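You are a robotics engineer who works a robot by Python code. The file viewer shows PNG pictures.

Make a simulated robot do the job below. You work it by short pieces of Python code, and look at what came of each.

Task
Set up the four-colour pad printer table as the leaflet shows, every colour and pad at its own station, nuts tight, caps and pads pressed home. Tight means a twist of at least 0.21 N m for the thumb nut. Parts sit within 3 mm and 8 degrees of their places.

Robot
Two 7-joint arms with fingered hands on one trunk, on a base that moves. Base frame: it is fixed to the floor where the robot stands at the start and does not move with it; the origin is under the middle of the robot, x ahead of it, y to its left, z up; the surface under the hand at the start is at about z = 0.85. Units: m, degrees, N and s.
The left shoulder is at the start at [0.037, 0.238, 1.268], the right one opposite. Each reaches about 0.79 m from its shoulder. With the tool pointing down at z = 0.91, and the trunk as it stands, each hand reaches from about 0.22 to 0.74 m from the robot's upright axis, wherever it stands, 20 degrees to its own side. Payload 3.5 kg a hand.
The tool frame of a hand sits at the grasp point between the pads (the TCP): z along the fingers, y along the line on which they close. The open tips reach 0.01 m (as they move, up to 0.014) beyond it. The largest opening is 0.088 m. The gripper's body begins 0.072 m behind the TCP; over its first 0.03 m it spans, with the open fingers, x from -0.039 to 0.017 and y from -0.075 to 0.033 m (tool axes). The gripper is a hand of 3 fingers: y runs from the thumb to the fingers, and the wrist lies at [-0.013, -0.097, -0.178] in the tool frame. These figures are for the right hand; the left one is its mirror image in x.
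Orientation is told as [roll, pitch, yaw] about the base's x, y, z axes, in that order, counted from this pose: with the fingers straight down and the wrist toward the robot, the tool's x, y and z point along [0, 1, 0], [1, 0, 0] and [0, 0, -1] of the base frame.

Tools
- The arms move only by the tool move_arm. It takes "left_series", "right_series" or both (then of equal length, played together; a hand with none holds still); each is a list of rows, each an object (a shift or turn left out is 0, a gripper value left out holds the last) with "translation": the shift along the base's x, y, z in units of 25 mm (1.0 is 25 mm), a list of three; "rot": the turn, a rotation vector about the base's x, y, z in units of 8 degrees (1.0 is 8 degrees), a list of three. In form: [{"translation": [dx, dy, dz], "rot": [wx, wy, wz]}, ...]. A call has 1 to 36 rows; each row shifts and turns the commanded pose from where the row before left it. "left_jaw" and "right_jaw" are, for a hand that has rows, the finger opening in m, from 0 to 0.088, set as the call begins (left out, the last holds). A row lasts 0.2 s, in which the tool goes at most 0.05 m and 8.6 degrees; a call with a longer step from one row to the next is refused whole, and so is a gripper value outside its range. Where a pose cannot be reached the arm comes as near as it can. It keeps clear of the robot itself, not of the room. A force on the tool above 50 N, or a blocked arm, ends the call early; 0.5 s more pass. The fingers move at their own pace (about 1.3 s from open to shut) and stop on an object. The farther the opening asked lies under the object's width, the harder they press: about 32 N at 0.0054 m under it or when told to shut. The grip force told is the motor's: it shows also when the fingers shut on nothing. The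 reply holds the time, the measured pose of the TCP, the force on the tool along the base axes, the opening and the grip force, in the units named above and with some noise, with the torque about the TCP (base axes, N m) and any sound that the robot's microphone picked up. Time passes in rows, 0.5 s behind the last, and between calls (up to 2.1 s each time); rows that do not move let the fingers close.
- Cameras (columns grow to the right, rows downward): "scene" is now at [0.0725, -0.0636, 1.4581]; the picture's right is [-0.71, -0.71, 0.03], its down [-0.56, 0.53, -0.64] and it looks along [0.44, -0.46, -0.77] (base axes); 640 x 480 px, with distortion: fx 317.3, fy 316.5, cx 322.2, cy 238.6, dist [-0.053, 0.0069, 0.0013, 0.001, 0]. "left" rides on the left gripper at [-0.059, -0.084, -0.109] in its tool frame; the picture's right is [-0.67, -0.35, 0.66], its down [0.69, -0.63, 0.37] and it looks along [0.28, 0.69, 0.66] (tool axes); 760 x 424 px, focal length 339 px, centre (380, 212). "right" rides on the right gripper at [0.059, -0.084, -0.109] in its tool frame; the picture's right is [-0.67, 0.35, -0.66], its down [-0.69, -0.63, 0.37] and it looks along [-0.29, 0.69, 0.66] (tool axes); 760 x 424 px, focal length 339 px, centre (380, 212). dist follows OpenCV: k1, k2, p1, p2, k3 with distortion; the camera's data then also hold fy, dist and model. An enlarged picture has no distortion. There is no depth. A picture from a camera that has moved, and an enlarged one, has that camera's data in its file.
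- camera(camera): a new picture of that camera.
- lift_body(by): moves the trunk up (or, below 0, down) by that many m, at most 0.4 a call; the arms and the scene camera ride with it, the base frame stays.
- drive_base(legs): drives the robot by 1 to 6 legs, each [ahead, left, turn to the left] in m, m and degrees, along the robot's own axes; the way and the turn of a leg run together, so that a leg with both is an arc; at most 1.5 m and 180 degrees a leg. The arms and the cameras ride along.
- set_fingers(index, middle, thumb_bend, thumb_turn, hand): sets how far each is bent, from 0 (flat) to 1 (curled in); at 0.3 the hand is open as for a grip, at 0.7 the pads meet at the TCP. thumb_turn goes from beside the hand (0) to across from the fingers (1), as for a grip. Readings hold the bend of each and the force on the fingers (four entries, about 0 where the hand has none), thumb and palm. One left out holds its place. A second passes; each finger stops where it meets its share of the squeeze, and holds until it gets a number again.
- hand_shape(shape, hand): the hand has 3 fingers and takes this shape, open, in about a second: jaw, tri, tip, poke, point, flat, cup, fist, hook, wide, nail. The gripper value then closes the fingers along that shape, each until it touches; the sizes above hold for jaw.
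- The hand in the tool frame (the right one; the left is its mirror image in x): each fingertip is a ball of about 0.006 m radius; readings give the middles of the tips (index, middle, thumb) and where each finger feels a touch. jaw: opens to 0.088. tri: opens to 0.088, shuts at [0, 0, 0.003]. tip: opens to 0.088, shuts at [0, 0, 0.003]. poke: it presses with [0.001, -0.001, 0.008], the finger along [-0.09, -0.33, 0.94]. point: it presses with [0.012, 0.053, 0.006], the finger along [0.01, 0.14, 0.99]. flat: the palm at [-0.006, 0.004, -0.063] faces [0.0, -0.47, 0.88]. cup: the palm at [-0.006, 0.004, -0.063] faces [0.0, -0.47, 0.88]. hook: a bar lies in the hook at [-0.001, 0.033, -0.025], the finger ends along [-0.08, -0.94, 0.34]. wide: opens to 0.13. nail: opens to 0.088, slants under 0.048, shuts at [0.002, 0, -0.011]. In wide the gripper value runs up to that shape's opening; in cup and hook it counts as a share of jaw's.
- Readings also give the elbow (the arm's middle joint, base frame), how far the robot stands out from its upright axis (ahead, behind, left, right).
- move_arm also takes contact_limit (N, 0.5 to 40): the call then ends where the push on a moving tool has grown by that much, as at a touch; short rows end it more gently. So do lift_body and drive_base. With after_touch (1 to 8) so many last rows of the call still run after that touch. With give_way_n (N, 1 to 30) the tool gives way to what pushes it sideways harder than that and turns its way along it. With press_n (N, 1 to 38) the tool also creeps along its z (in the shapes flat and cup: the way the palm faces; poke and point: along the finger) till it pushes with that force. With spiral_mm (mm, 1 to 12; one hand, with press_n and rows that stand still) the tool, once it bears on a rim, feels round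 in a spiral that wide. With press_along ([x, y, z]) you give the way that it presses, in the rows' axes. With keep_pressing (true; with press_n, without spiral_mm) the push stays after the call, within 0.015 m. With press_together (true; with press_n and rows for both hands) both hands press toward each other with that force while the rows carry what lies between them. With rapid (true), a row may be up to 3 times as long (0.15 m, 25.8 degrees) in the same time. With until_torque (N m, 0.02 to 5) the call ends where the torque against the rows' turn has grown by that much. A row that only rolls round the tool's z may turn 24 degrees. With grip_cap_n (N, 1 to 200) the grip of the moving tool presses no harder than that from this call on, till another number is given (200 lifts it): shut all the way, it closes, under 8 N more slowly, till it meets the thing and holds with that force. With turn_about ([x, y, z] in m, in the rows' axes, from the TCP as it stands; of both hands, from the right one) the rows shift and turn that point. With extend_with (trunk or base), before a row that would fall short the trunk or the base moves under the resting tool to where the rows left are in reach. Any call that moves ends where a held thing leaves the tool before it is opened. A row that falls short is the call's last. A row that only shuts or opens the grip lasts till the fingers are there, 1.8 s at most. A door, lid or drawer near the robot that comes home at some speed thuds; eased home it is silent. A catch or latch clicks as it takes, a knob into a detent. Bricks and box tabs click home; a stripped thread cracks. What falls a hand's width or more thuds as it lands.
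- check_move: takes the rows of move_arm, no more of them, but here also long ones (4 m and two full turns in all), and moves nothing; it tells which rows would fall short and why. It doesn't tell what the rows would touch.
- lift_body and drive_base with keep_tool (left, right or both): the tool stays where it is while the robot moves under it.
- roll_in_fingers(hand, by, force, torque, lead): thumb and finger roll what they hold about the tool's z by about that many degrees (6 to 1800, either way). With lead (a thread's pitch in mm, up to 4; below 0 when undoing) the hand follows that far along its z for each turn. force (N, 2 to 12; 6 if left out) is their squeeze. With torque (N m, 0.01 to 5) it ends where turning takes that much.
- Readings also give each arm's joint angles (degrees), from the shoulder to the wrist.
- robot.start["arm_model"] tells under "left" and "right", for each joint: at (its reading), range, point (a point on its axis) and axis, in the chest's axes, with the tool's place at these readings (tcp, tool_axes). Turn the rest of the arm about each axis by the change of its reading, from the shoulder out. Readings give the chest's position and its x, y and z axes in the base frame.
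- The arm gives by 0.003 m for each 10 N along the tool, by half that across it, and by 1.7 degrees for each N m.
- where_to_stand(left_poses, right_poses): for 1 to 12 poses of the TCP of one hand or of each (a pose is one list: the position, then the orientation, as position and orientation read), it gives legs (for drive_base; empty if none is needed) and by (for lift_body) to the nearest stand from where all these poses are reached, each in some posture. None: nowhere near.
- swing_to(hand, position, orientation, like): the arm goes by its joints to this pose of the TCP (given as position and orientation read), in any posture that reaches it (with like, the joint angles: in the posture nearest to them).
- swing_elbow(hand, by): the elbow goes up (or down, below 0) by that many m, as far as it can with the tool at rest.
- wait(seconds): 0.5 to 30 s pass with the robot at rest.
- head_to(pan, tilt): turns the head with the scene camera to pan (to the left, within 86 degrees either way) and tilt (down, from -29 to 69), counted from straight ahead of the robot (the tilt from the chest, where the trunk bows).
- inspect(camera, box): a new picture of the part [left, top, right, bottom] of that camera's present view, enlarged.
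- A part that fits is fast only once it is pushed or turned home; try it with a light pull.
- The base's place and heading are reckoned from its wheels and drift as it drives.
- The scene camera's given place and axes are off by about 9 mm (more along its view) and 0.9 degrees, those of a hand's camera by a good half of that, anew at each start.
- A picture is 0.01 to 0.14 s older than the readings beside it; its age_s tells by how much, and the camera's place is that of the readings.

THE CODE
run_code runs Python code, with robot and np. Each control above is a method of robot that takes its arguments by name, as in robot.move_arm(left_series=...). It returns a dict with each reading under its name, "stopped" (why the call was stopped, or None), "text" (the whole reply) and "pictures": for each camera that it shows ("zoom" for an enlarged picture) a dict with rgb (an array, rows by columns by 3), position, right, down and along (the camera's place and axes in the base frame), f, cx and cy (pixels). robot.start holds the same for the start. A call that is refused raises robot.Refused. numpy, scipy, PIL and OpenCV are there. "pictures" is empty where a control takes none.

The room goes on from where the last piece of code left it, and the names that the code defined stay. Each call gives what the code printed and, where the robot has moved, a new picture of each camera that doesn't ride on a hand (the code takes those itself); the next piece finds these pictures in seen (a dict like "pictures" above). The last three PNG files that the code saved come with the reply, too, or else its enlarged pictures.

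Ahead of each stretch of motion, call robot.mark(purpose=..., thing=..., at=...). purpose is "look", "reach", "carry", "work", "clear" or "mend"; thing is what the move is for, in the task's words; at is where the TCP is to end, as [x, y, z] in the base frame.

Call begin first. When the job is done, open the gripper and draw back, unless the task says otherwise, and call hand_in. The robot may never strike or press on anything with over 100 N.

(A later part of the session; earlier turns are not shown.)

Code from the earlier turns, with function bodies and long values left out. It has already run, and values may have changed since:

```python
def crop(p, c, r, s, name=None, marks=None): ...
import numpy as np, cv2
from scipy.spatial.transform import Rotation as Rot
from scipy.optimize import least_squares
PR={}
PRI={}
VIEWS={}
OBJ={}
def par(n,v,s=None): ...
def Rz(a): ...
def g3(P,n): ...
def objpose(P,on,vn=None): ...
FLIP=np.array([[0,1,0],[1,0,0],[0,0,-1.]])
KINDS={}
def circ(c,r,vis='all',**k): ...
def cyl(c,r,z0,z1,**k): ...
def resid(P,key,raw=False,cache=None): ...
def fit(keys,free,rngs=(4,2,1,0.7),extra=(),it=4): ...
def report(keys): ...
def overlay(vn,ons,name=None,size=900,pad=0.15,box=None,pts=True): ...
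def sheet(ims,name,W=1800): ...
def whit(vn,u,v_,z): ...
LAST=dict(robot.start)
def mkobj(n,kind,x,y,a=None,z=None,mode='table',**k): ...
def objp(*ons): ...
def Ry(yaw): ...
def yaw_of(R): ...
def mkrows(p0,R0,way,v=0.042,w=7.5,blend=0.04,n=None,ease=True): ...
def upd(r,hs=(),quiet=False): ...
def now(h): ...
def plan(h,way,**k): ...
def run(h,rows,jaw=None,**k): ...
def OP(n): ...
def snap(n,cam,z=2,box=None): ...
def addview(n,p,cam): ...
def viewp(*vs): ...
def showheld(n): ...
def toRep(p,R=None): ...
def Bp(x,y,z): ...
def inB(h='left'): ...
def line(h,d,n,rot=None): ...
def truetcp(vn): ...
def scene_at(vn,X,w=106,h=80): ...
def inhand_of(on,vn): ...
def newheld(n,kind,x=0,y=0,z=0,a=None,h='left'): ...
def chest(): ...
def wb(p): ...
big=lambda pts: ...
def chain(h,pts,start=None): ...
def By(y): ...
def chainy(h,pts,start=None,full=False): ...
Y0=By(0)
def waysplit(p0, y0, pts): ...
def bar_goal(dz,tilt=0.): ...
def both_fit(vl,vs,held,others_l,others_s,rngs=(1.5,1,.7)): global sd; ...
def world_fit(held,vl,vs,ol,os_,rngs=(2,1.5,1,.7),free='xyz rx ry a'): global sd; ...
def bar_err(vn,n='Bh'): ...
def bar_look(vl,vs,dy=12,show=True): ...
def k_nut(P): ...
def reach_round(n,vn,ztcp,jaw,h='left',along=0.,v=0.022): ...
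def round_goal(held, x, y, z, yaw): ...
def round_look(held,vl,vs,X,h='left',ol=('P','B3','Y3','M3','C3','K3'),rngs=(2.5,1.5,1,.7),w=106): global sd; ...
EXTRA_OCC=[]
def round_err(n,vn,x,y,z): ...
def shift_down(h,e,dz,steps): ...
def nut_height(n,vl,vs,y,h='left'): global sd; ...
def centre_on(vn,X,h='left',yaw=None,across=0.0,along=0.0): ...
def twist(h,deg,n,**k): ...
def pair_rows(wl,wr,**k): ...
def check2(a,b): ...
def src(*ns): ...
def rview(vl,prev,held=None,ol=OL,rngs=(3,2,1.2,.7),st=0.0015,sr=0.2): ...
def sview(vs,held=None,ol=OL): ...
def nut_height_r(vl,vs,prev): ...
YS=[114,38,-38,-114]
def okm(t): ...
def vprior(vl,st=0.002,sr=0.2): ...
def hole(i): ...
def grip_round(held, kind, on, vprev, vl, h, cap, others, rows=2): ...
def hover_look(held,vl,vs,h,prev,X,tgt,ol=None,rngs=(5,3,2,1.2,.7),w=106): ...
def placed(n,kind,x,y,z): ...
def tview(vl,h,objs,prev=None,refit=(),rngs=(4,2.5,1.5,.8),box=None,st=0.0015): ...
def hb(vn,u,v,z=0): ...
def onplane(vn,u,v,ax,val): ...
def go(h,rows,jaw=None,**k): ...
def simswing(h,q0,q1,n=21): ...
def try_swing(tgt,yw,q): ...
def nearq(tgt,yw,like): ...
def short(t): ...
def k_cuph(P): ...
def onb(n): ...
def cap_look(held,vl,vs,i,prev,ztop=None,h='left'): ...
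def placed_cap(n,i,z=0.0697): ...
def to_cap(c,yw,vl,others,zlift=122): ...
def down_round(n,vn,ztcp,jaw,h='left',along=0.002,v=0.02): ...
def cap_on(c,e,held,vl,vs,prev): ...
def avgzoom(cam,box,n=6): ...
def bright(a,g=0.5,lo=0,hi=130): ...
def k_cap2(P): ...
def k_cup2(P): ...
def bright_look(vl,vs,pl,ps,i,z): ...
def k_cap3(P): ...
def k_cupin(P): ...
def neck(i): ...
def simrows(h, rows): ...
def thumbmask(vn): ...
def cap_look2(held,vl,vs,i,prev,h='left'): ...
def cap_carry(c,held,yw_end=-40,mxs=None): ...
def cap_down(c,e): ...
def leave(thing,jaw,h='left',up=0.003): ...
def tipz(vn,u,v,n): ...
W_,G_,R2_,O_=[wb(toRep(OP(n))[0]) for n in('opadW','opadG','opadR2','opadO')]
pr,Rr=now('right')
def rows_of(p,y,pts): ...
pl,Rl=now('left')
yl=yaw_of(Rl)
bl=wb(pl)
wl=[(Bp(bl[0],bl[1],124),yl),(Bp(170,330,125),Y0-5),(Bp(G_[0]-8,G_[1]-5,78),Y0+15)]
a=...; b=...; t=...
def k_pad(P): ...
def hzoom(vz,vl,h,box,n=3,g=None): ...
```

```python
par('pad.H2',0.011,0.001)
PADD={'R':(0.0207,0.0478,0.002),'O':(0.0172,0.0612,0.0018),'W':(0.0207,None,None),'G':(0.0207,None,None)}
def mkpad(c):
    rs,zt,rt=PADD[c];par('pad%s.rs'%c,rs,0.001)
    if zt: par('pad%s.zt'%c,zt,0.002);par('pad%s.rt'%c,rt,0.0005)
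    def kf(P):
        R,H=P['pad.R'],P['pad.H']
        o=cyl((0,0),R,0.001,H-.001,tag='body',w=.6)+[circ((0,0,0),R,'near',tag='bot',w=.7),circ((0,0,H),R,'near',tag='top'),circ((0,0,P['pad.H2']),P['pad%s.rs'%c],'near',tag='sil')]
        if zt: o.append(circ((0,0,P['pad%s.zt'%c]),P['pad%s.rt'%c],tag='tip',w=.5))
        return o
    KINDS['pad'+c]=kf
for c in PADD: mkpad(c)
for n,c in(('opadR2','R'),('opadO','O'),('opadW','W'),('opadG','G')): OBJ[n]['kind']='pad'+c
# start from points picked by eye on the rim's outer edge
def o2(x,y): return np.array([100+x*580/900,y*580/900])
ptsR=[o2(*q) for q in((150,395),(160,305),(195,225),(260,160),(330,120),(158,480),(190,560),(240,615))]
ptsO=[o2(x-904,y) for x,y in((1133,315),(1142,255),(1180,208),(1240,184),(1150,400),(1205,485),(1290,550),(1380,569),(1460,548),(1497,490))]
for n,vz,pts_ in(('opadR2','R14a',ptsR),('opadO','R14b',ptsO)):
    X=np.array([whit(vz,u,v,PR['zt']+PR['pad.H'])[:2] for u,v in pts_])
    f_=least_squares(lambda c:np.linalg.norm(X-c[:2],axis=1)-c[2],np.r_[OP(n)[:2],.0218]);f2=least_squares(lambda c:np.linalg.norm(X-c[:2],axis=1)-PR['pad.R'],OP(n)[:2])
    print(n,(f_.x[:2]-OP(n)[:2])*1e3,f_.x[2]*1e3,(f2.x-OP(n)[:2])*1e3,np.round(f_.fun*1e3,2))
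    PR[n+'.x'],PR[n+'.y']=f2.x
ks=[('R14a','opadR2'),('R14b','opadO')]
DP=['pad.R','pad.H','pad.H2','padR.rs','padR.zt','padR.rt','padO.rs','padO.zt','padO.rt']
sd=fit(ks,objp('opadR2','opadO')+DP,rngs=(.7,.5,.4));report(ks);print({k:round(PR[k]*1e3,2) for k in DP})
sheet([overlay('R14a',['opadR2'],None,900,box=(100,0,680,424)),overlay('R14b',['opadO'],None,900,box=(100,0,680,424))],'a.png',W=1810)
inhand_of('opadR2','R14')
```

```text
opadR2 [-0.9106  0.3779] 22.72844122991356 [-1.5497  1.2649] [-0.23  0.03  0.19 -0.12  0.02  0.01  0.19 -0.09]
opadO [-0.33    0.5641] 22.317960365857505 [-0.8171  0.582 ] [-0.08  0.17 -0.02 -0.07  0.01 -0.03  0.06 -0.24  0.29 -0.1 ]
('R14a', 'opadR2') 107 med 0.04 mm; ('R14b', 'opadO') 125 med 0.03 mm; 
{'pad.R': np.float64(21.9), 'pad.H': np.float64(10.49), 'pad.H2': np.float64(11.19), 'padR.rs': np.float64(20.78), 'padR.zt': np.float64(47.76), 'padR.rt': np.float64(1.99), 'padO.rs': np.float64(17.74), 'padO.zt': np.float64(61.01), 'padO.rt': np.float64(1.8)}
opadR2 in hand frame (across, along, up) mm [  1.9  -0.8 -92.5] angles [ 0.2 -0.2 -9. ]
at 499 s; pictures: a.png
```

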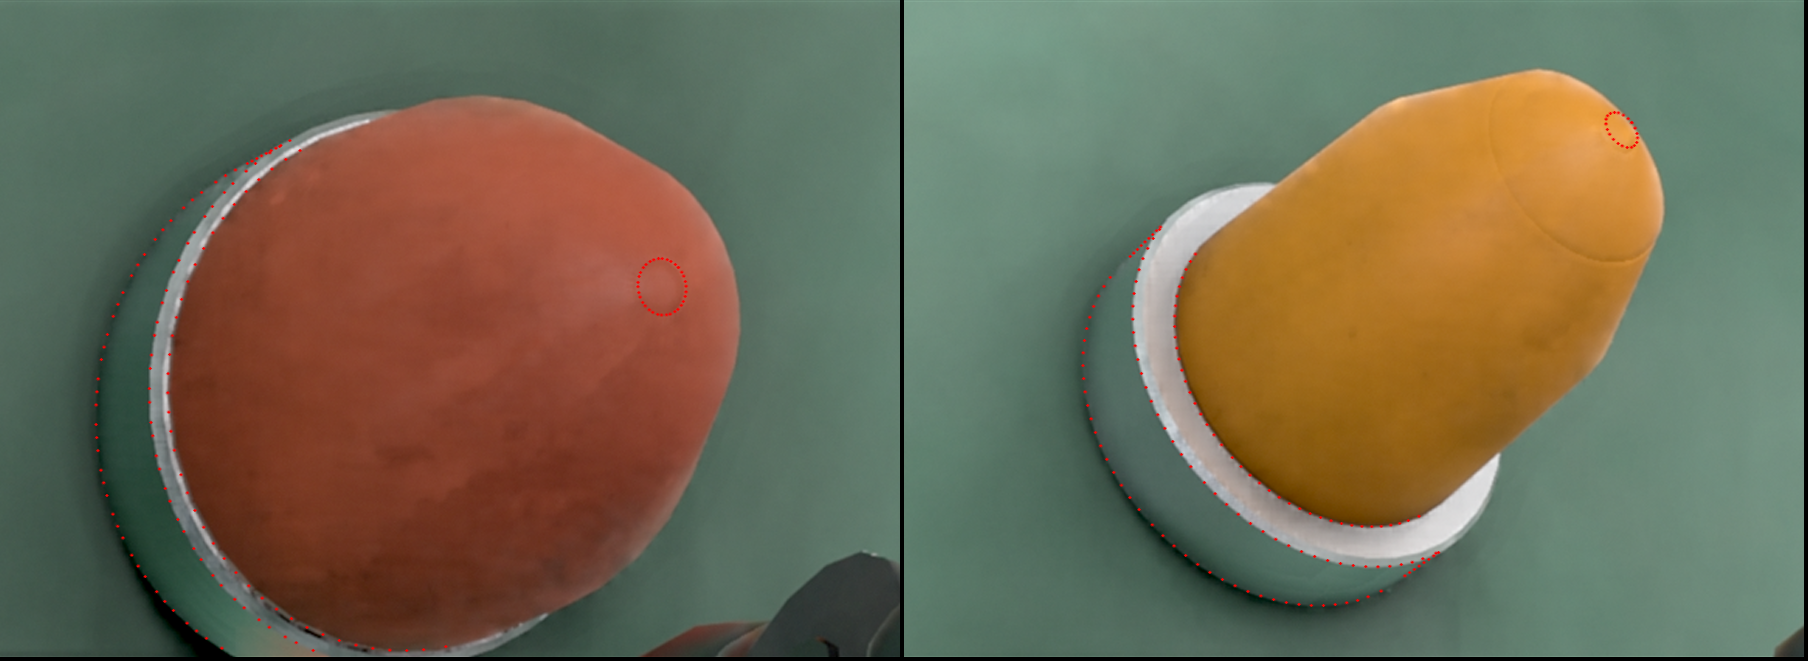

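```python
def down_pad(n,vn,h,ztcp=0.0108,jaw=0.062,along=None):
    along=(-0.0015 if h=='right' else 0.001) if along is None else along
    pt,Rt=truetcp(vn);p=toRep(OP(n))[0];R=Ry(yaw_of(Rt));g=np.r_[(p-R@[along,0,0])[:2],PR['zt']+ztcp]
    hi=max(0.02,(pt[2]-g[2])*0.7)
    go(h,mkrows(pt,Rt,[(g+[0,0,hi],R),(g,R)],v=0.024,blend=0.01),jaw=jaw)
down_pad('opadR2','R14','right')
tview('R15','right',['opadR2','opadO'],'R14',['opadR2'],rngs=(1.5,1,.7,.5),st=0.001)
overlay('R15',['opadR2','opadO'],'a.png',1400,box=(400,100,1000,800))
```

```text
t 500.7 stopped None ["right joints allow a turn about the tool's z of: [40.0, -130.0]"] chest [-0.0241, -0.5084, 1.1832]
  right [0.3104, -0.5516, 0.8602] [0.1, -0.4, 9.2] F [-0.4, -0.2, 0.0] T [-0.02, -0.02, 0.02] w 0.0635 grip 0.2 
    q [65.2, 2.7, -80.4, 103.5, 51.9, -92.2, 89.3] elbow [0.0855, -0.8372, 1.0246] 
    tips [[0.005, 0.0363, 0.0024], [-0.0094, 0.0366, 0.0048], [-0.0006, -0.0381, 0.0029]] [0.0, 0.1, 0.0, 0.1, 0.1, 0.0]
(array([-76.6, 258.1,  12.2]), array([-0.1, -0.4, 30.2]))
('R15', 'opadR2') 43 med 0.15 mm; ('R15', 'opadO') 28 med 0.20 mm; 
 view corr [-2.1437 -0.7305 -1.8216] [ 0.0129 -0.0656  0.0276]
opadR2 in hand frame (across, along, up) mm [  0.2  -2.  -12.2] angles [-0.   0.3 -9.1]
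at 501 s; pictures: scene, a.png
```

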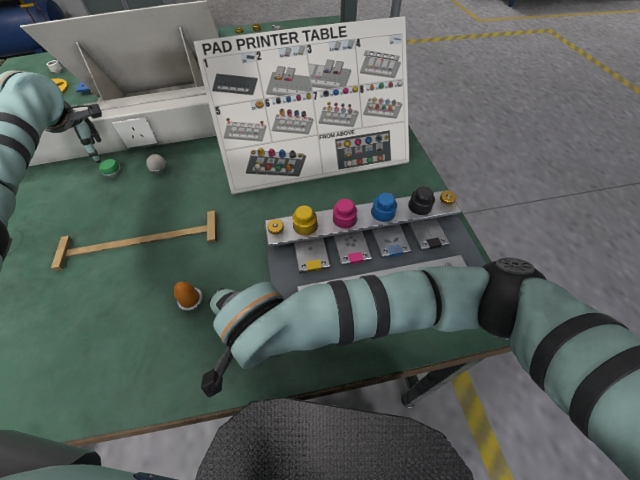

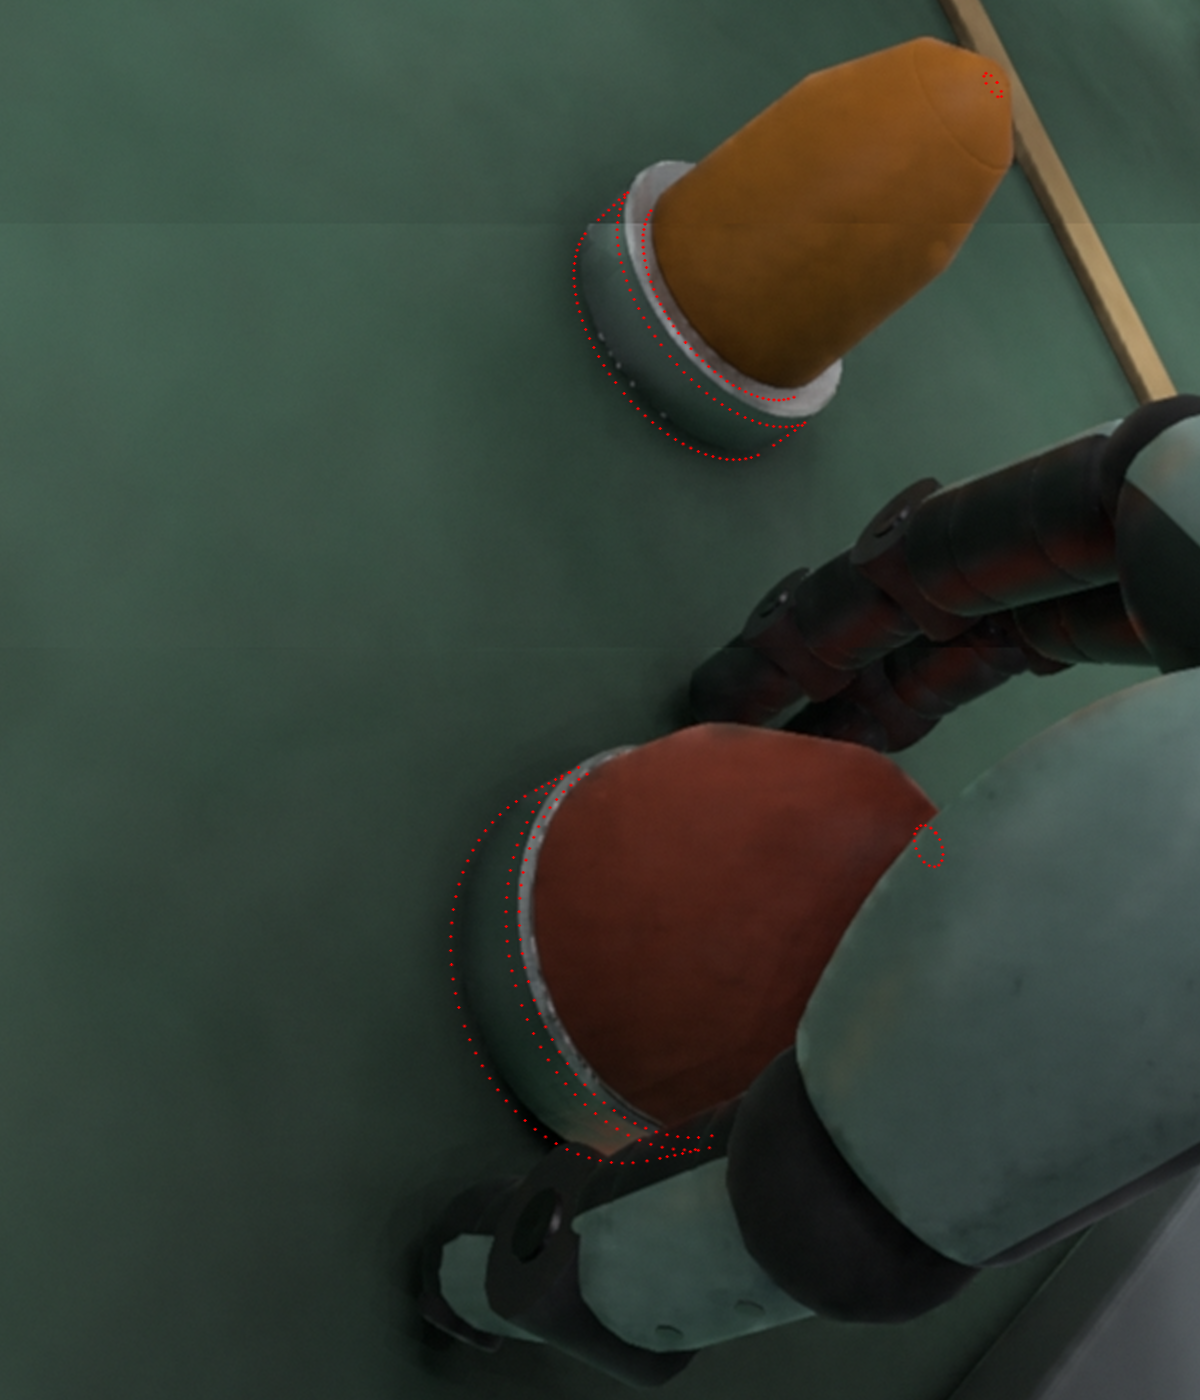

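```python
def score(keys,s=0.15):
    t=0
    for k_ in keys:
        try: rr=resid(PR,k_,True)[0];t+=np.sum(np.exp(-(rr/s)**2))
        except Exception: pass
    return t
def fit_ms(keys,free,pert,rngs=(.8,.5,.4),d=0.0013):
    st={k_:PR[k_] for k_ in free};best=None
    trials=[{}]+[{k_:s*d} for k_ in pert for s in(1,-1,2,-2)]
    for tr in trials:
        PR.update(st)
        for k_,v in tr.items(): PR[k_]+=v
        try: fit(keys,free,rngs=rngs)
        except Exception as ex: continue
        sc=score(keys)
        if best is None or sc>best[0]: best=(sc,{k_:PR[k_] for k_ in free})
    PR.update(best[1]);sd=fit(keys,free,rngs=rngs[-1:]);return sd
hzoom('R15a','R15','right',[270,215,470,327],g=(0.7,5,150))
for k_ in viewp('R15'): PRI[k_]=(PRI[k_][0],0.0015 if '.t' in k_ else 0.002)
for n,vz,pts_ in(('opadR2','R14a',ptsR),): fit([(vz,n)],[n+'.x',n+'.y'],rngs=(1.2,.7,.4))
PR['opadR2.x'],PR['opadR2.y']=least_squares(lambda c:np.linalg.norm(np.array([whit('R14a',u,v,PR['zt']+PR['pad.H'])[:2] for u,v in ptsR])-c[:2],axis=1)-PR['pad.R'],OP('opadR2')[:2]).x
fit([('R14a','opadR2')],['opadR2.x','opadR2.y'],rngs=(.6,.4))
ks=[('R15','opadR2'),('R15','opadO')]
fit_ms(ks,viewp('R15'),['R15.t0','R15.t1','R15.t2']);report(ks);print(g3(PR,'R15.t')*1e3);inhand_of('opadR2','R15')
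overlay('R15',['opadR2','opadO'],'a.png',1100,box=(500,100,950,720))
```

```text
('R15', 'opadR2') 67 med 0.08 mm; ('R15', 'opadO') 76 med 0.05 mm; 
[-3.442   0.4296 -0.8941]
opadR2 in hand frame (across, along, up) mm [  0.7  -1.8 -10.3] angles [-0.   0.3 -9.1]
at 501 s; pictures: a.png
```

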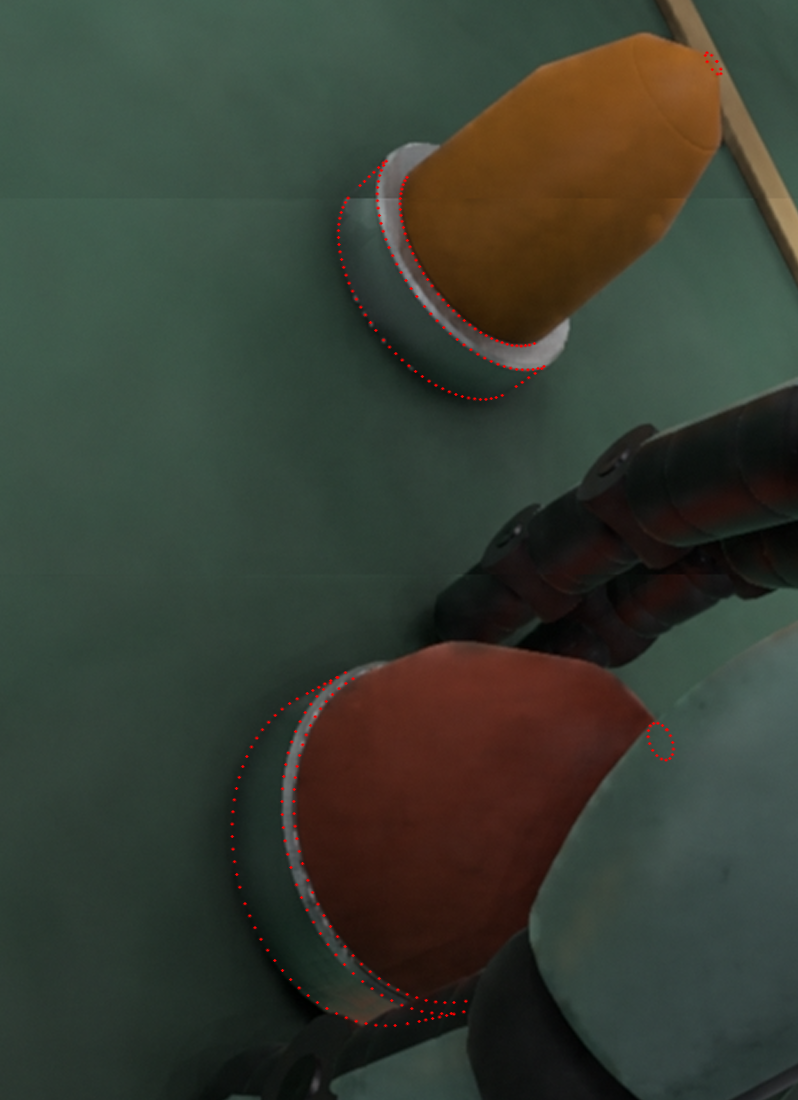

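```python
def grip_pad(held,on,vprev,vl,h,others,cap=18):
    run(h,[{}]*2,jaw=0.0,grip_cap_n=cap)
    snap(vl,h,2,[190,0,760,424] if h=='left' else [0,0,570,424]);vprior(vl,0.0004,0.05)
    VIEWS[vl]['p']=VIEWS[vprev]['p'];VIEWS[vl]['R']=VIEWS[vprev]['R'];VIEWS[vl]['tcp']=VIEWS[vprev]['tcp']
    for k_ in viewp(vl): PR[k_]=PR[k_.replace(vl,vprev)];PRI[k_]=(PR[k_],PRI[k_][1])
    if others: fit([(vl,o) for o in others],viewp(vl),rngs=(.7,.5))
    fit_ms([(vl,on)],[on+'.x',on+'.y'],[on+'.x',on+'.y']);report([(vl,on)])
    pt,Rt=truetcp(vl);Ro,po=objpose(PR,on);po,Ro=toRep(po,Ro);U=Rt@FLIP;q=U.T@(po-pt);up=U.T@Ro[:,2]
    newheld(held,OBJ[on]['kind'],q[0],q[1],q[2],h=h);PR[held+'.rx']=-up[1];PR[held+'.ry']=up[0]
    for k_,s_ in(('x',.002),('y',.002),('z',.0007),('rx',.015),('ry',.015)): PRI[held+'.'+k_]=(PR[held+'.'+k_],s_)
    print(held,np.round(q*1e3,1))
def stud(i): return np.array([-PR['bs.su'],(1.5-i)*PR['pitch'],PR['bs.T']+PR['bs.rT']+PR['bs.sh']])
OL3=('P','B3','Y3','M3','C3','K3','UY3','UM3','UC3','UK3')
def pad_look(held,vl,vs,i,h,prev,ol=OL3):
    snap(vl,h,2,[190,0,760,424] if h=='left' else [0,0,570,424]);VIEWS[vl]['held']=[held]
    fit_ms([(vl,held)],objp(held),[held+'.x',held+'.y']);showheld(held)
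    rview(vl,prev,held,ol=ol,rngs=(4,3,2,1.2,.7),st=0.002)
    e1=round_err(held,vl,*stud(i))
    scene_at(vs,Bp(-58,YS[i],45),106,80);VIEWS[vs]['tcp'][h]=truetcp(vl);sview(vs,held,ol)
    n=held+'w';R,p=objpose(PR,held,vl);w=Rot.from_matrix(R@Rz(np.arctan2(R[1,0],R[0,0])).T).as_rotvec()
    mkobj(n,OBJ[held]['kind'],p[0],p[1],None,p[2]-PR['zt']);PRI[n+'.z']=(PR[n+'.z'],0.001);par(n+'.rx',w[0],.01);par(n+'.ry',w[1],.01)
    for v in(vl,vs): VIEWS[v]['held']=[n]
    sd=fit_ms([(vl,n),(vs,n)],objp(n),[n+'.x',n+'.y'],d=0.0007);report([(vl,n),(vs,n)]);e2=round_err(n,vl,*stud(i));print('  sd',[round(sd[n+'.'+a]*1e3,2) for a in'xyz'])
    sheet([overlay(vl,[n,'P'],None,1000,box=(0,0,1140,848)),overlay(vs,[n,'P'],None,780,box=(0,0,640,480))],'a.png')
    return e1,e2
grip_pad('DR','opadR2','R15','R16','right',('opadO',))
s=stud(1);print(s)
g,R=round_goal('DR',s[0]+0.002,s[1],s[2]+0.007,40)
robot.mark(purpose='carry',thing='red pad to stud 2',at=[float(x) for x in g-[0,0,.016]])
rows=plan('right',[(Bp(R2_[0]+1,R2_[1]-6,72),Y0+31),(g+[0,0,.02],R),(g,R)],v=0.038,blend=0.02)
go('right',rows)
e1,e2=pad_look('DR','R17','S59',1,'right','R12')
```

```text
t 502.4 stopped None ['left_mean force: [0.01, -0.17, 0.09]', 'right_mean force: [0.06, 0.01, -0.01]', 'right_touch: [[0.005, 0.0198, 0.0031], [-0.0079, 0.019, 0.0029], [0.0009, -0.0231, 0.003]]', "right joints allow a turn about the tool's z of: [40.0, -130.0]"] chest [-0.0241, -0.5084, 1.1832]
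  right [0.3105, -0.5517, 0.86] [0.1, -0.4, 9.2] F [0.2, 0.5, 0.6] T [0.01, 0.0, -0.02] w 0.0353 grip 18.2 
    q [65.2, 2.7, -80.4, 103.5, 51.9, -92.2, 89.3] elbow [0.0855, -0.8372, 1.0246] 
    tips [[0.0047, 0.0232, 0.0032], [-0.009, 0.0215, 0.003], [-0.0005, -0.0266, 0.0028]] [10.5, 6.3, 0.1, 0.0, 16.7, 0.0]
('R16', 'opadR2') 52 med 0.05 mm; 
DR [ -0.9  -1.1 -10.2]
[-0.058   0.038   0.0368]
t 504.7 stopped None ['right_touch: [[0.005, 0.02, 0.0037], [-0.0085, 0.0191, 0.0041], [0.0018, -0.0232, 0.0026]]', "right joints allow a turn about the tool's z of: [70.0, -270.0]"] chest [-0.0245, -0.5096, 1.185]
  right [0.2512, -0.7659, 0.902] [0.0, 0.1, 18.8] F [-0.4, -0.4, -0.5] T [0.03, 0.04, 0.03] w 0.0327 grip 17.5 
    q [58.7, 43.6, -64.3, 123.1, 69.2, -73.6, 50.0] elbow [-0.0587, -0.9902, 1.0655] 
    tips [[0.0047, 0.0232, 0.0032], [-0.0103, 0.0214, 0.0034], [-0.0005, -0.0266, 0.0028]] [11.3, 6.9, 0.0, 0.1, 18.1, 0.0]
(array([-54.8,  38.1,  52.7]), array([-0.1,  0.2, 39.7]))
DR xyz mm [ -1.17  -1.41 -10.15] rx,ry,a [0.22 0.26 0.  ] sd [0.0, 0.0, 0.0]
('R17', 'P') 179 med 0.12 mm; ('R17', 'B3') 52 med 0.17 mm; ('R17', 'Y3') 94 med 0.29 mm; ('R17', 'C3') 31 med 0.17 mm; ('R17', 'UY3') 31 med 0.19 mm; ('R17', 'UC3') 20 med 0.27 mm; 
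 view corr [-1.6291  0.1155 -0.2916] [ 0.1356  0.0111 -0.1265] true tcp [-56.1  38.7  52. ]
  offset mm [ 1.9  -1.18  4.99] lean [0.4 0.2]
('R17', 'DRw') 72 med 0.11 mm; ('S59', 'DRw') 106 med 0.16 mm; 
  offset mm [ 1.39 -1.36  5.41] lean [0.5 0.1]
  sd [np.float64(0.37), np.float64(0.27), np.float64(0.68)]
at 505 s; pictures: scene, a.png
```

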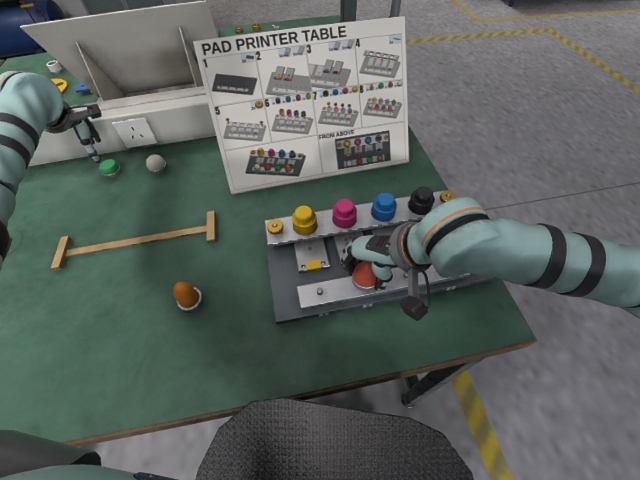

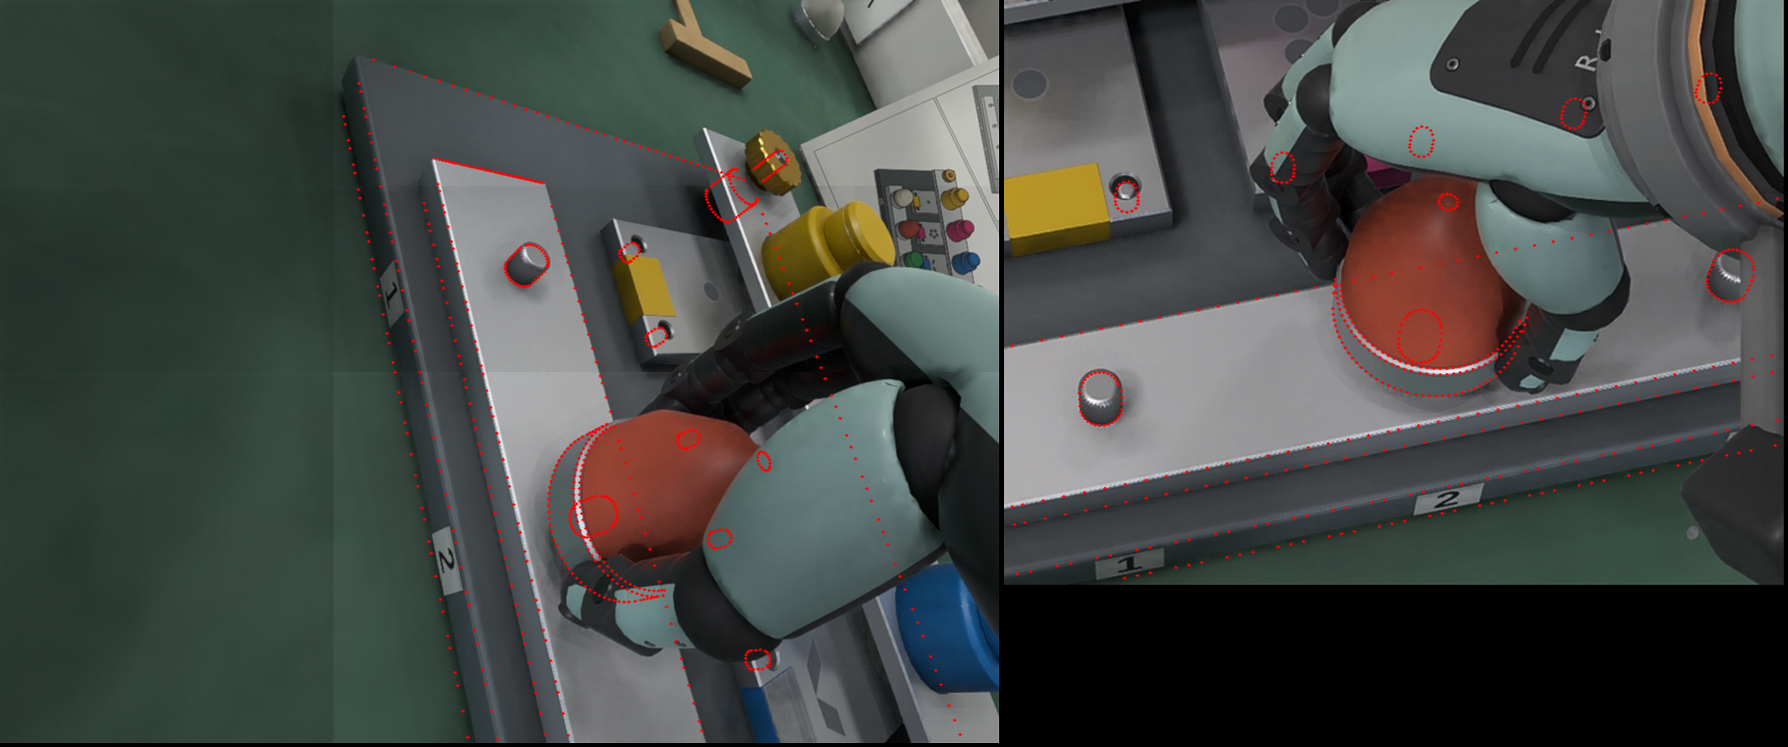

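```python
def pad_down(name,h,e):
    z0=inB(h)[0][2];d=e[2]+0.009+0.001-0.002;n=max(3,int(round(d/0.003)))
    r=go(h,shift_down(h,e,0.002,[d/n]*n),contact_limit=5)
    sunk=z0-inB(h)[0][2]-e[2]*1e3;snap_='heard' in r['text'];print('sunk past the stud top',round(sunk,1),'sound',snap_)
    if sunk>3.5:
        robot.mark(purpose='work',thing='press the %s pad home'%name,at=[float(x) for x in now(h)[0]-[0,0,max(0,9-sunk)*1e-3]])
        r=run(h,[{}]*(4 if snap_ else 6),press_n=14);snap_=snap_ or 'heard' in r['text']
        print('sunk past the stud top',round(z0-inB(h)[0][2]-e[2]*1e3,1),'sound',snap_)
    return snap_
ok=pad_down('red','right',(e1+e2)/2)
e1,e2=pad_look('DR','R18','S60',1,'right','R17')
```

```text
t 506.0 stopped stopped in row 4 (right hand): the force on the tool changed by as much as was asked; the commanded pose now lies on the row's line, as far along as the tool got ['right_touch: [[0.0053, 0.0199, 0.0032], [-0.0077, 0.0189, 0.0048], [-0.0006, -0.0228, 0.0038]]', "right joints allow a turn about the tool's z of: [70.0, -270.0]", "stopped in row 4 (right hand): the force on the tool changed by as much as was asked; the commanded pose now lies on the row's line, as far along as the tool got"] chest [-0.0241, -0.5098, 1.185]
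  right [0.2499, -0.7618, 0.8983] [0.0, 0.0, 18.6] F [2.5, -0.6, -0.3] T [0.0, -0.03, 0.02] w 0.0321 grip 18.2 
    q [57.9, 43.3, -64.7, 123.3, 68.0, -73.4, 50.2] elbow [-0.0635, -0.9884, 1.0651] 
    tips [[0.0047, 0.0232, 0.0032], [-0.0095, 0.0224, 0.0044], [-0.0008, -0.0267, 0.0017]] [11.4, 8.3, 0.0, 0.0, 17.3, 0.1]
(array([-55.9,  39.5,  46.8]), array([-0.1,  0.2, 39.8]))
sunk past the stud top 0.7 sound False
DR xyz mm [ -1.18  -1.9  -10.14] rx,ry,a [0.2  0.28 0.  ] sd [0.0, 0.0, 0.0]
('R18', 'P') 177 med 0.12 mm; ('R18', 'B3') 52 med 0.19 mm; ('R18', 'Y3') 91 med 0.29 mm; ('R18', 'C3') 31 med 0.16 mm; ('R18', 'UY3') 30 med 0.16 mm; ('R18', 'UC3') 4 med 0.02 mm; 
 view corr [-1.5225 -0.0309 -1.6237] [ 0.1664  0.0116 -0.1086] true tcp [-58.   40.   47.1]
  offset mm [ 0.28 -0.27  0.1 ] lean [0.4 0.2]
('R18', 'DRw') 71 med 0.07 mm; ('S60', 'DRw') 98 med 0.10 mm; 
  offset mm [ 0.08 -0.29  0.21] lean [0.4 0.1]
  sd [np.float64(0.36), np.float64(0.25), np.float64(0.65)]
at 506 s; pictures: scene, a.png
```

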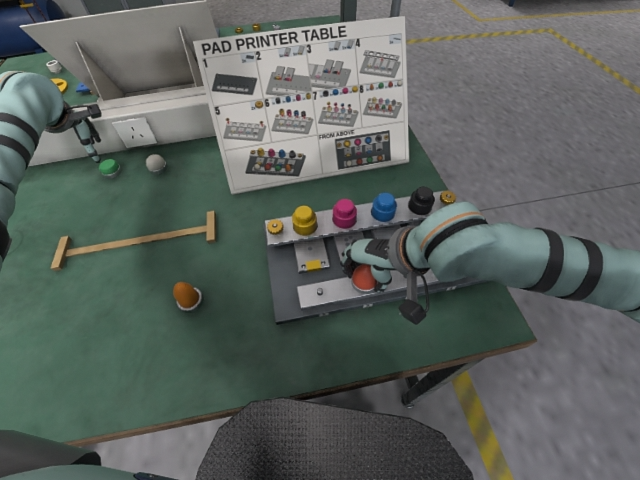

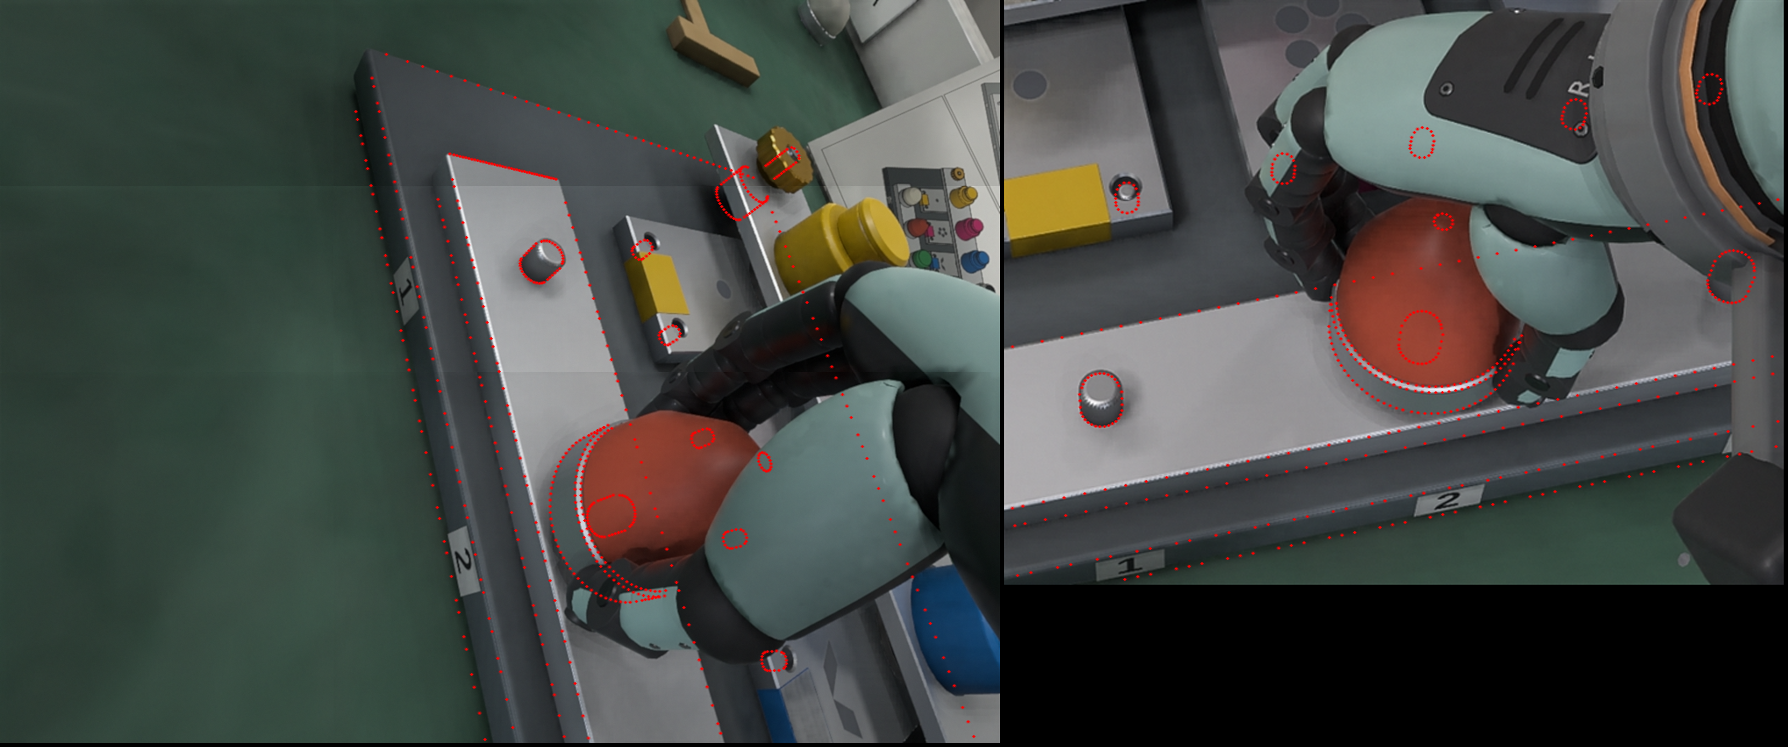

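```python
robot.mark(purpose='work',thing='press the red pad home',at=[float(x) for x in now('right')[0]-[0,0,.009]])
z0=inB('right')[0][2]
r=run('right',line('right',[0.0004,0.0001,0],1)+[{}]*5,press_n=6);print(inB('right'))
if z0-inB('right')[0][2]>2.5:
    r=run('right',[{}]*7,press_n=14);print(inB('right'))
e1,e2=pad_look('DR','R19','S61',1,'right','R18')
```

```text
t 507.5 stopped None ['left_mean force: [0.04, 0.02, -0.19]', 'right_mean force: [2.47, -0.19, 0.4]', 'right_touch: [[0.0055, 0.0201, 0.0041], [-0.0087, 0.0195, 0.0045], [0.0004, -0.0231, 0.0031]]', "right joints allow a turn about the tool's z of: [70.0, -270.0]"] chest [-0.0242, -0.5097, 1.185]
  right [0.2494, -0.7633, 0.892] [0.0, 0.0, 18.6] F [3.2, 0.1, 0.7] T [-0.03, -0.05, 0.03] w 0.0324 grip 17.6 
    q [57.2, 43.0, -65.0, 122.7, 67.0, -72.8, 49.6] elbow [-0.0639, -0.9857, 1.0599] 
    tips [[0.0047, 0.0232, 0.0032], [-0.0095, 0.0224, 0.0044], [-0.0003, -0.0274, 0.0037]] [11.9, 8.2, 0.0, 0.0, 16.9, 0.0]
(array([-55.9,  39.2,  42. ]), array([-0.2,  0.1, 39.7]))
t 509.1 stopped None ['left_mean force: [-0.26, -0.14, -0.15]', 'right_mean force: [2.29, -1.84, 10.12]', 'right_touch: [[0.0056, 0.0206, 0.0052], [-0.0082, 0.0193, 0.0031], [0.001, -0.0243, 0.0017]]', "right joints allow a turn about the tool's z of: [70.0, -270.0]", 'heard: snap'] chest [-0.0243, -0.51, 1.184]
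  right [0.2505, -0.7626, 0.8896] [0.0, -0.3, 18.6] F [2.5, -2.5, 13.3] T [0.09, -0.13, -0.07] w 0.0334 grip 18.6 
    q [56.6, 42.8, -65.0, 122.2, 66.1, -72.0, 49.0] elbow [-0.0642, -0.9836, 1.0563] 
    tips [[0.0053, 0.0219, 0.0033], [-0.0091, 0.0223, 0.0029], [0.0003, -0.027, 0.0025]] [17.6, 8.1, 0.0, 0.0, 18.6, 0.0]
(array([-54.3,  38.8,  38.2]), array([-0.1, -0.2, 39.6]))
DR xyz mm [ -0.98  -1.65 -10.15] rx,ry,a [0.09 0.25 0.  ] sd [0.0, 0.0, 0.0]
('R19', 'P') 172 med 0.15 mm; ('R19', 'B3') 53 med 0.20 mm; ('R19', 'Y3') 94 med 0.35 mm; ('R19', 'C3') 37 med 0.24 mm; ('R19', 'UY3') 29 med 0.19 mm; 
 view corr [-2.8196 -0.2744 -1.717 ] [ 0.2365 -0.0191 -0.1458] true tcp [-57.4  40.   37.8]
  offset mm [ 0.94  0.18 -9.23] lean [-0. -0.]
('R19', 'DRw') 63 med 0.08 mm; ('S61', 'DRw') 100 med 0.06 mm; 
  offset mm [ 0.31 -0.09 -8.67] lean [ 0.  -0.1]
  sd [np.float64(0.38), np.float64(0.26), np.float64(0.69)]
at 509 s; pictures: scene, a.png
```

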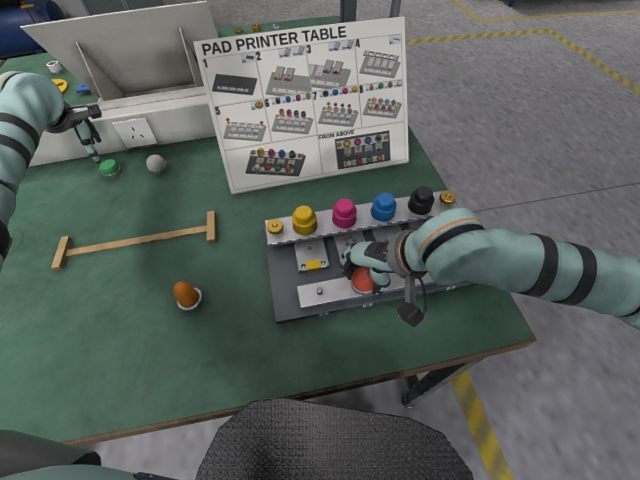

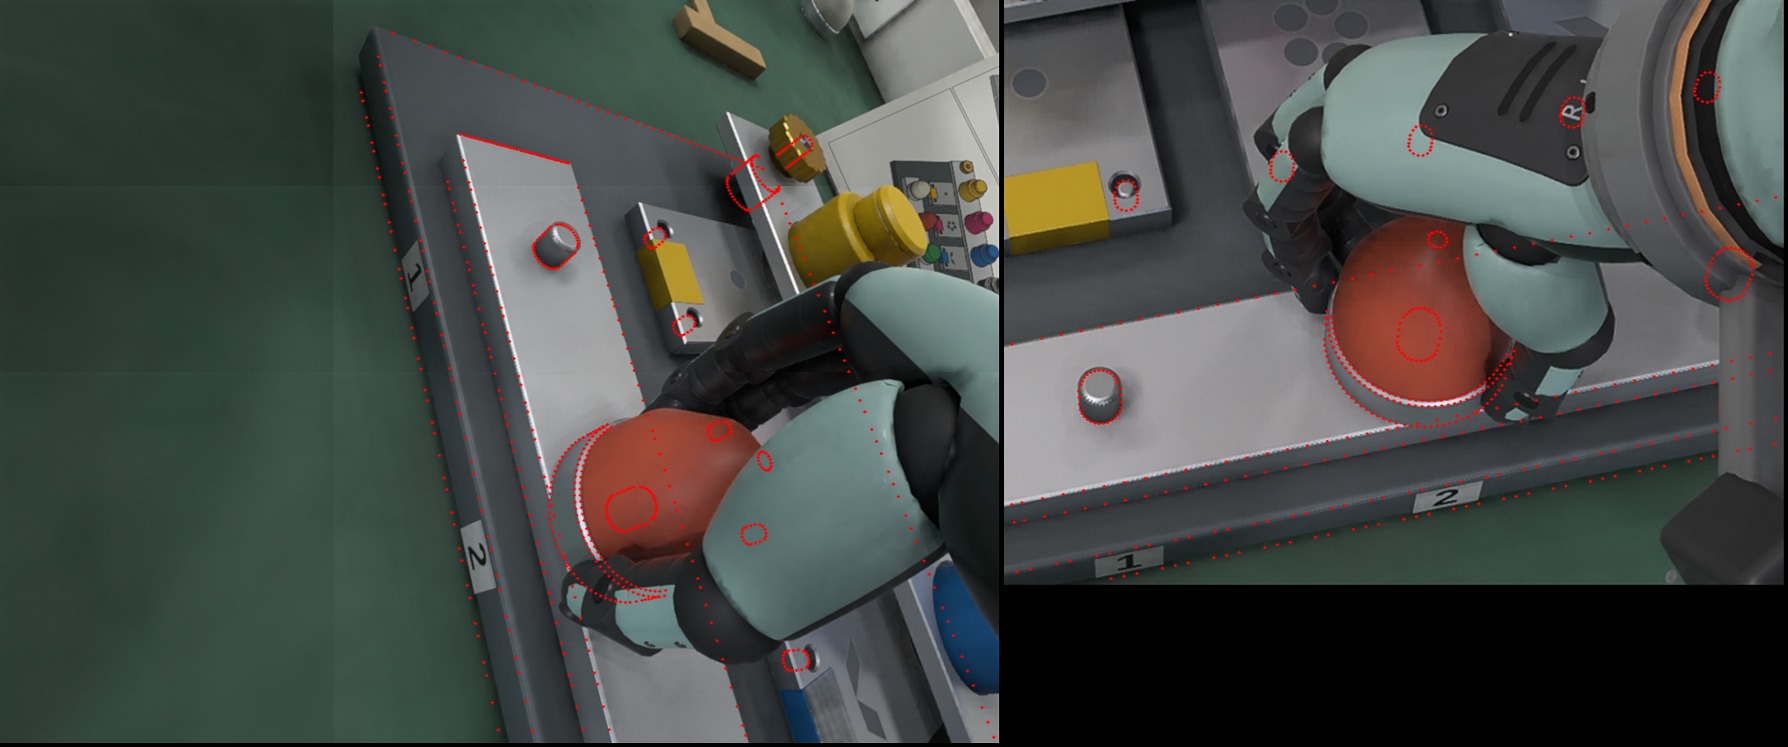

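```python
s=stud(1);placed('DR3','padR',s[0],s[1],0.028);EXTRA_OCC.append('DR3')
leave('red pad',0.062,h='right',up=0.004)
O_=wb(toRep(OP('opadO'))[0]);p=wb(now('right')[0])
robot.mark(purpose='reach',thing='orange pad',at=[float(x) for x in Bp(O_[0],O_[1],10.5)])
way=[(Bp(p[0],p[1],112),Y0+40),(Bp(O_[0]+2,O_[1],98),Y0+48)]
print(chainy('right',way+[(Bp(O_[0],O_[1],10),Y0+48),(Bp(O_[0],O_[1],105),Y0+48),(Bp(-58,-114,108),Y0+35),(Bp(-58,-114,38),Y0+35)]))
go('right',plan('right',way,v=0.042,blend=0.022),jaw=0.064)
snap('R20','right',2,[0,0,570,424]);vprior('R20',0.002,0.15)
for k_ in viewp('R20'): PR[k_]=PR[k_.replace('R20','R14')];PRI[k_]=(PR[k_],PRI[k_][1])
fit([('R20','opadO')],['opadO.x','opadO.y'],rngs=(4,3,2,1))
fit_ms([('R20','opadO')],['opadO.x','opadO.y'],['opadO.x','opadO.y']);report([('R20','opadO')]);inhand_of('opadO','R20')
overlay('R20',['opadO'],'a.png',1000,box=(0,0,1140,848))
```

```text
t 510.4 stopped None ['left_mean force: [0.27, -0.1, -0.2]', 'right_mean force: [0.49, -0.46, 1.75]', "right joints allow a turn about the tool's z of: [70.0, -270.0]"] chest [-0.0251, -0.5094, 1.1847]
  right [0.2503, -0.7646, 0.8884] [0.1, 0.2, 18.8] F [-0.2, 0.6, 0.9] T [0.0, 0.0, -0.01] w 0.0625 grip 0.1 
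    q [56.9, 42.8, -65.2, 122.1, 66.7, -72.4, 49.1] elbow [-0.0643, -0.9876, 1.0603] 
    tips [[0.0051, 0.0405, 0.0031], [-0.0081, 0.0375, 0.0029], [-0.0001, -0.0375, 0.0032]] [0.1, 0.0, 0.1, 0.0, 0.1, 0.0]
every row is in reach
t 513.1 stopped None ["right joints allow a turn about the tool's z of: [30.0, -50.0]"] chest [-0.0232, -0.5078, 1.1851]
  right [0.3978, -0.4973, 0.9488] [0.4, 0.2, 27.1] F [0.3, -0.5, -0.5] T [0.01, -0.02, -0.03] w 0.0649 grip 0.1 
    q [90.3, -6.2, -75.0, 79.6, 74.5, -69.5, 59.7] elbow [0.1505, -0.7876, 1.1396] 
    tips [[0.0058, 0.0378, 0.0042], [-0.0106, 0.0383, 0.0034], [0.0002, -0.0389, 0.0014]] [0.0, 0.0, 0.0, 0.0, 0.1, 0.0]
(array([-12.1, 340.4,  97.2]), array([ 0.2,  0.3, 48.1]))
('R20', 'opadO') 92 med 0.05 mm; 
opadO in hand frame (across, along, up) mm [ -0.8  -2.9 -97.4] angles [ -0.1  -0.4 -27. ]
at 513 s; pictures: scene, a.png
```

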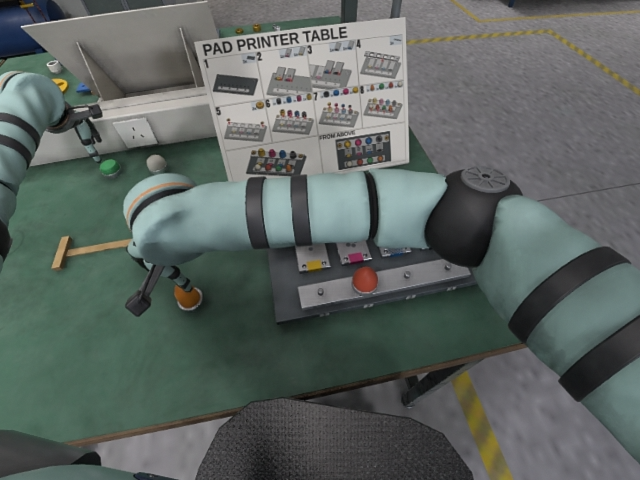

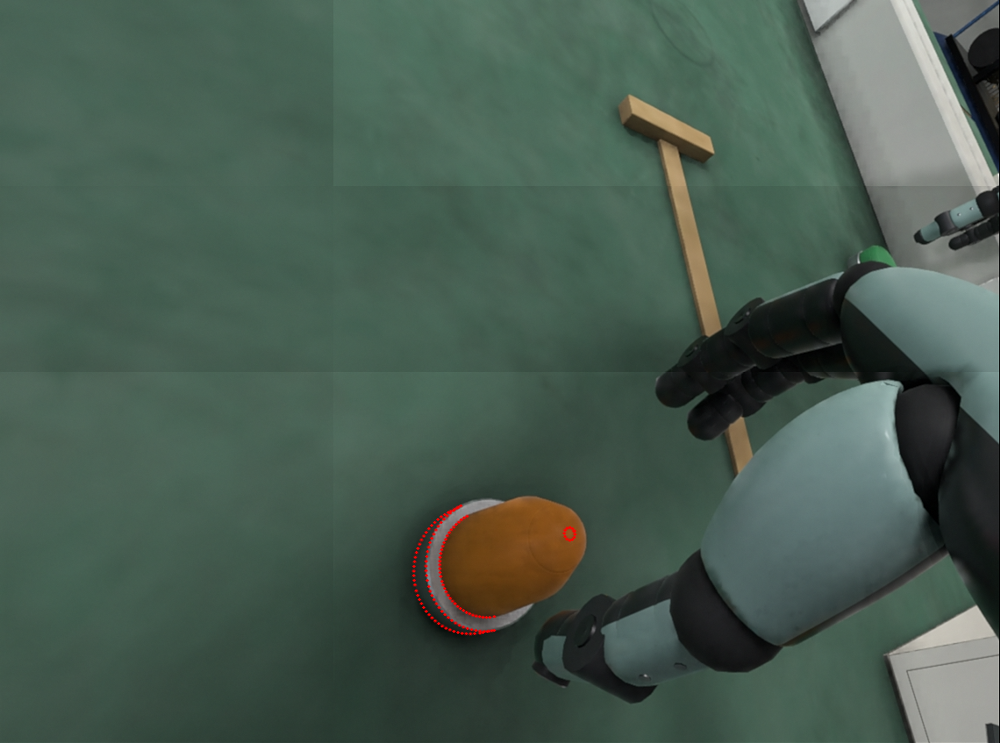

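```python
down_pad('opadO','R20','right',ztcp=0.0112)
snap('R21','right',2,[0,0,570,424]);vprior('R21',0.0012,0.1)
for k_ in viewp('R21'): PR[k_]=PR[k_.replace('R21','R20')];PRI[k_]=(PR[k_],PRI[k_][1])
fit_ms([('R21','opadO')],viewp('R21'),['R21.t0','R21.t1']);report([('R21','opadO')]);print(g3(PR,'R21.t')*1e3);inhand_of('opadO','R21')
print(LAST['right_finger forces'],LAST.get('right_touch'))
overlay('R21',['opadO'],'a.png',1000,box=(500,300,1000,800))
```

```text
t 514.4 stopped None ["right joints allow a turn about the tool's z of: [20.0, -50.0]"] chest [-0.0232, -0.5081, 1.1847]
  right [0.397, -0.4976, 0.8625] [0.2, -0.4, 27.2] F [0.1, 0.3, -0.2] T [-0.03, -0.02, 0.01] w 0.0625 grip 0.0 
    q [88.7, -8.8, -89.4, 73.5, 66.1, -52.9, 61.4] elbow [0.1524, -0.7789, 1.1218] 
    tips [[0.0049, 0.037, 0.003], [-0.01, 0.037, 0.0028], [-0.0004, -0.0373, 0.0033]] [0.1, 0.0, 0.0, 0.1, 0.0, 0.0]
(array([-13.9, 340.9,  10.4]), array([ 0.1, -0.4, 48.1]))
('R21', 'opadO') 66 med 0.04 mm; 
[-0.4269  0.938  -1.7532]
opadO in hand frame (across, along, up) mm [  0.2  -2.1 -10.9] angles [ -0.3   0.3 -27. ]
[0.1, 0.0, 0.0, 0.1, 0.0, 0.0] [[0.0056, 0.0206, 0.0052], [-0.0082, 0.0193, 0.0031], [0.001, -0.0243, 0.0017]]
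at 514 s; pictures: scene, a.png
```

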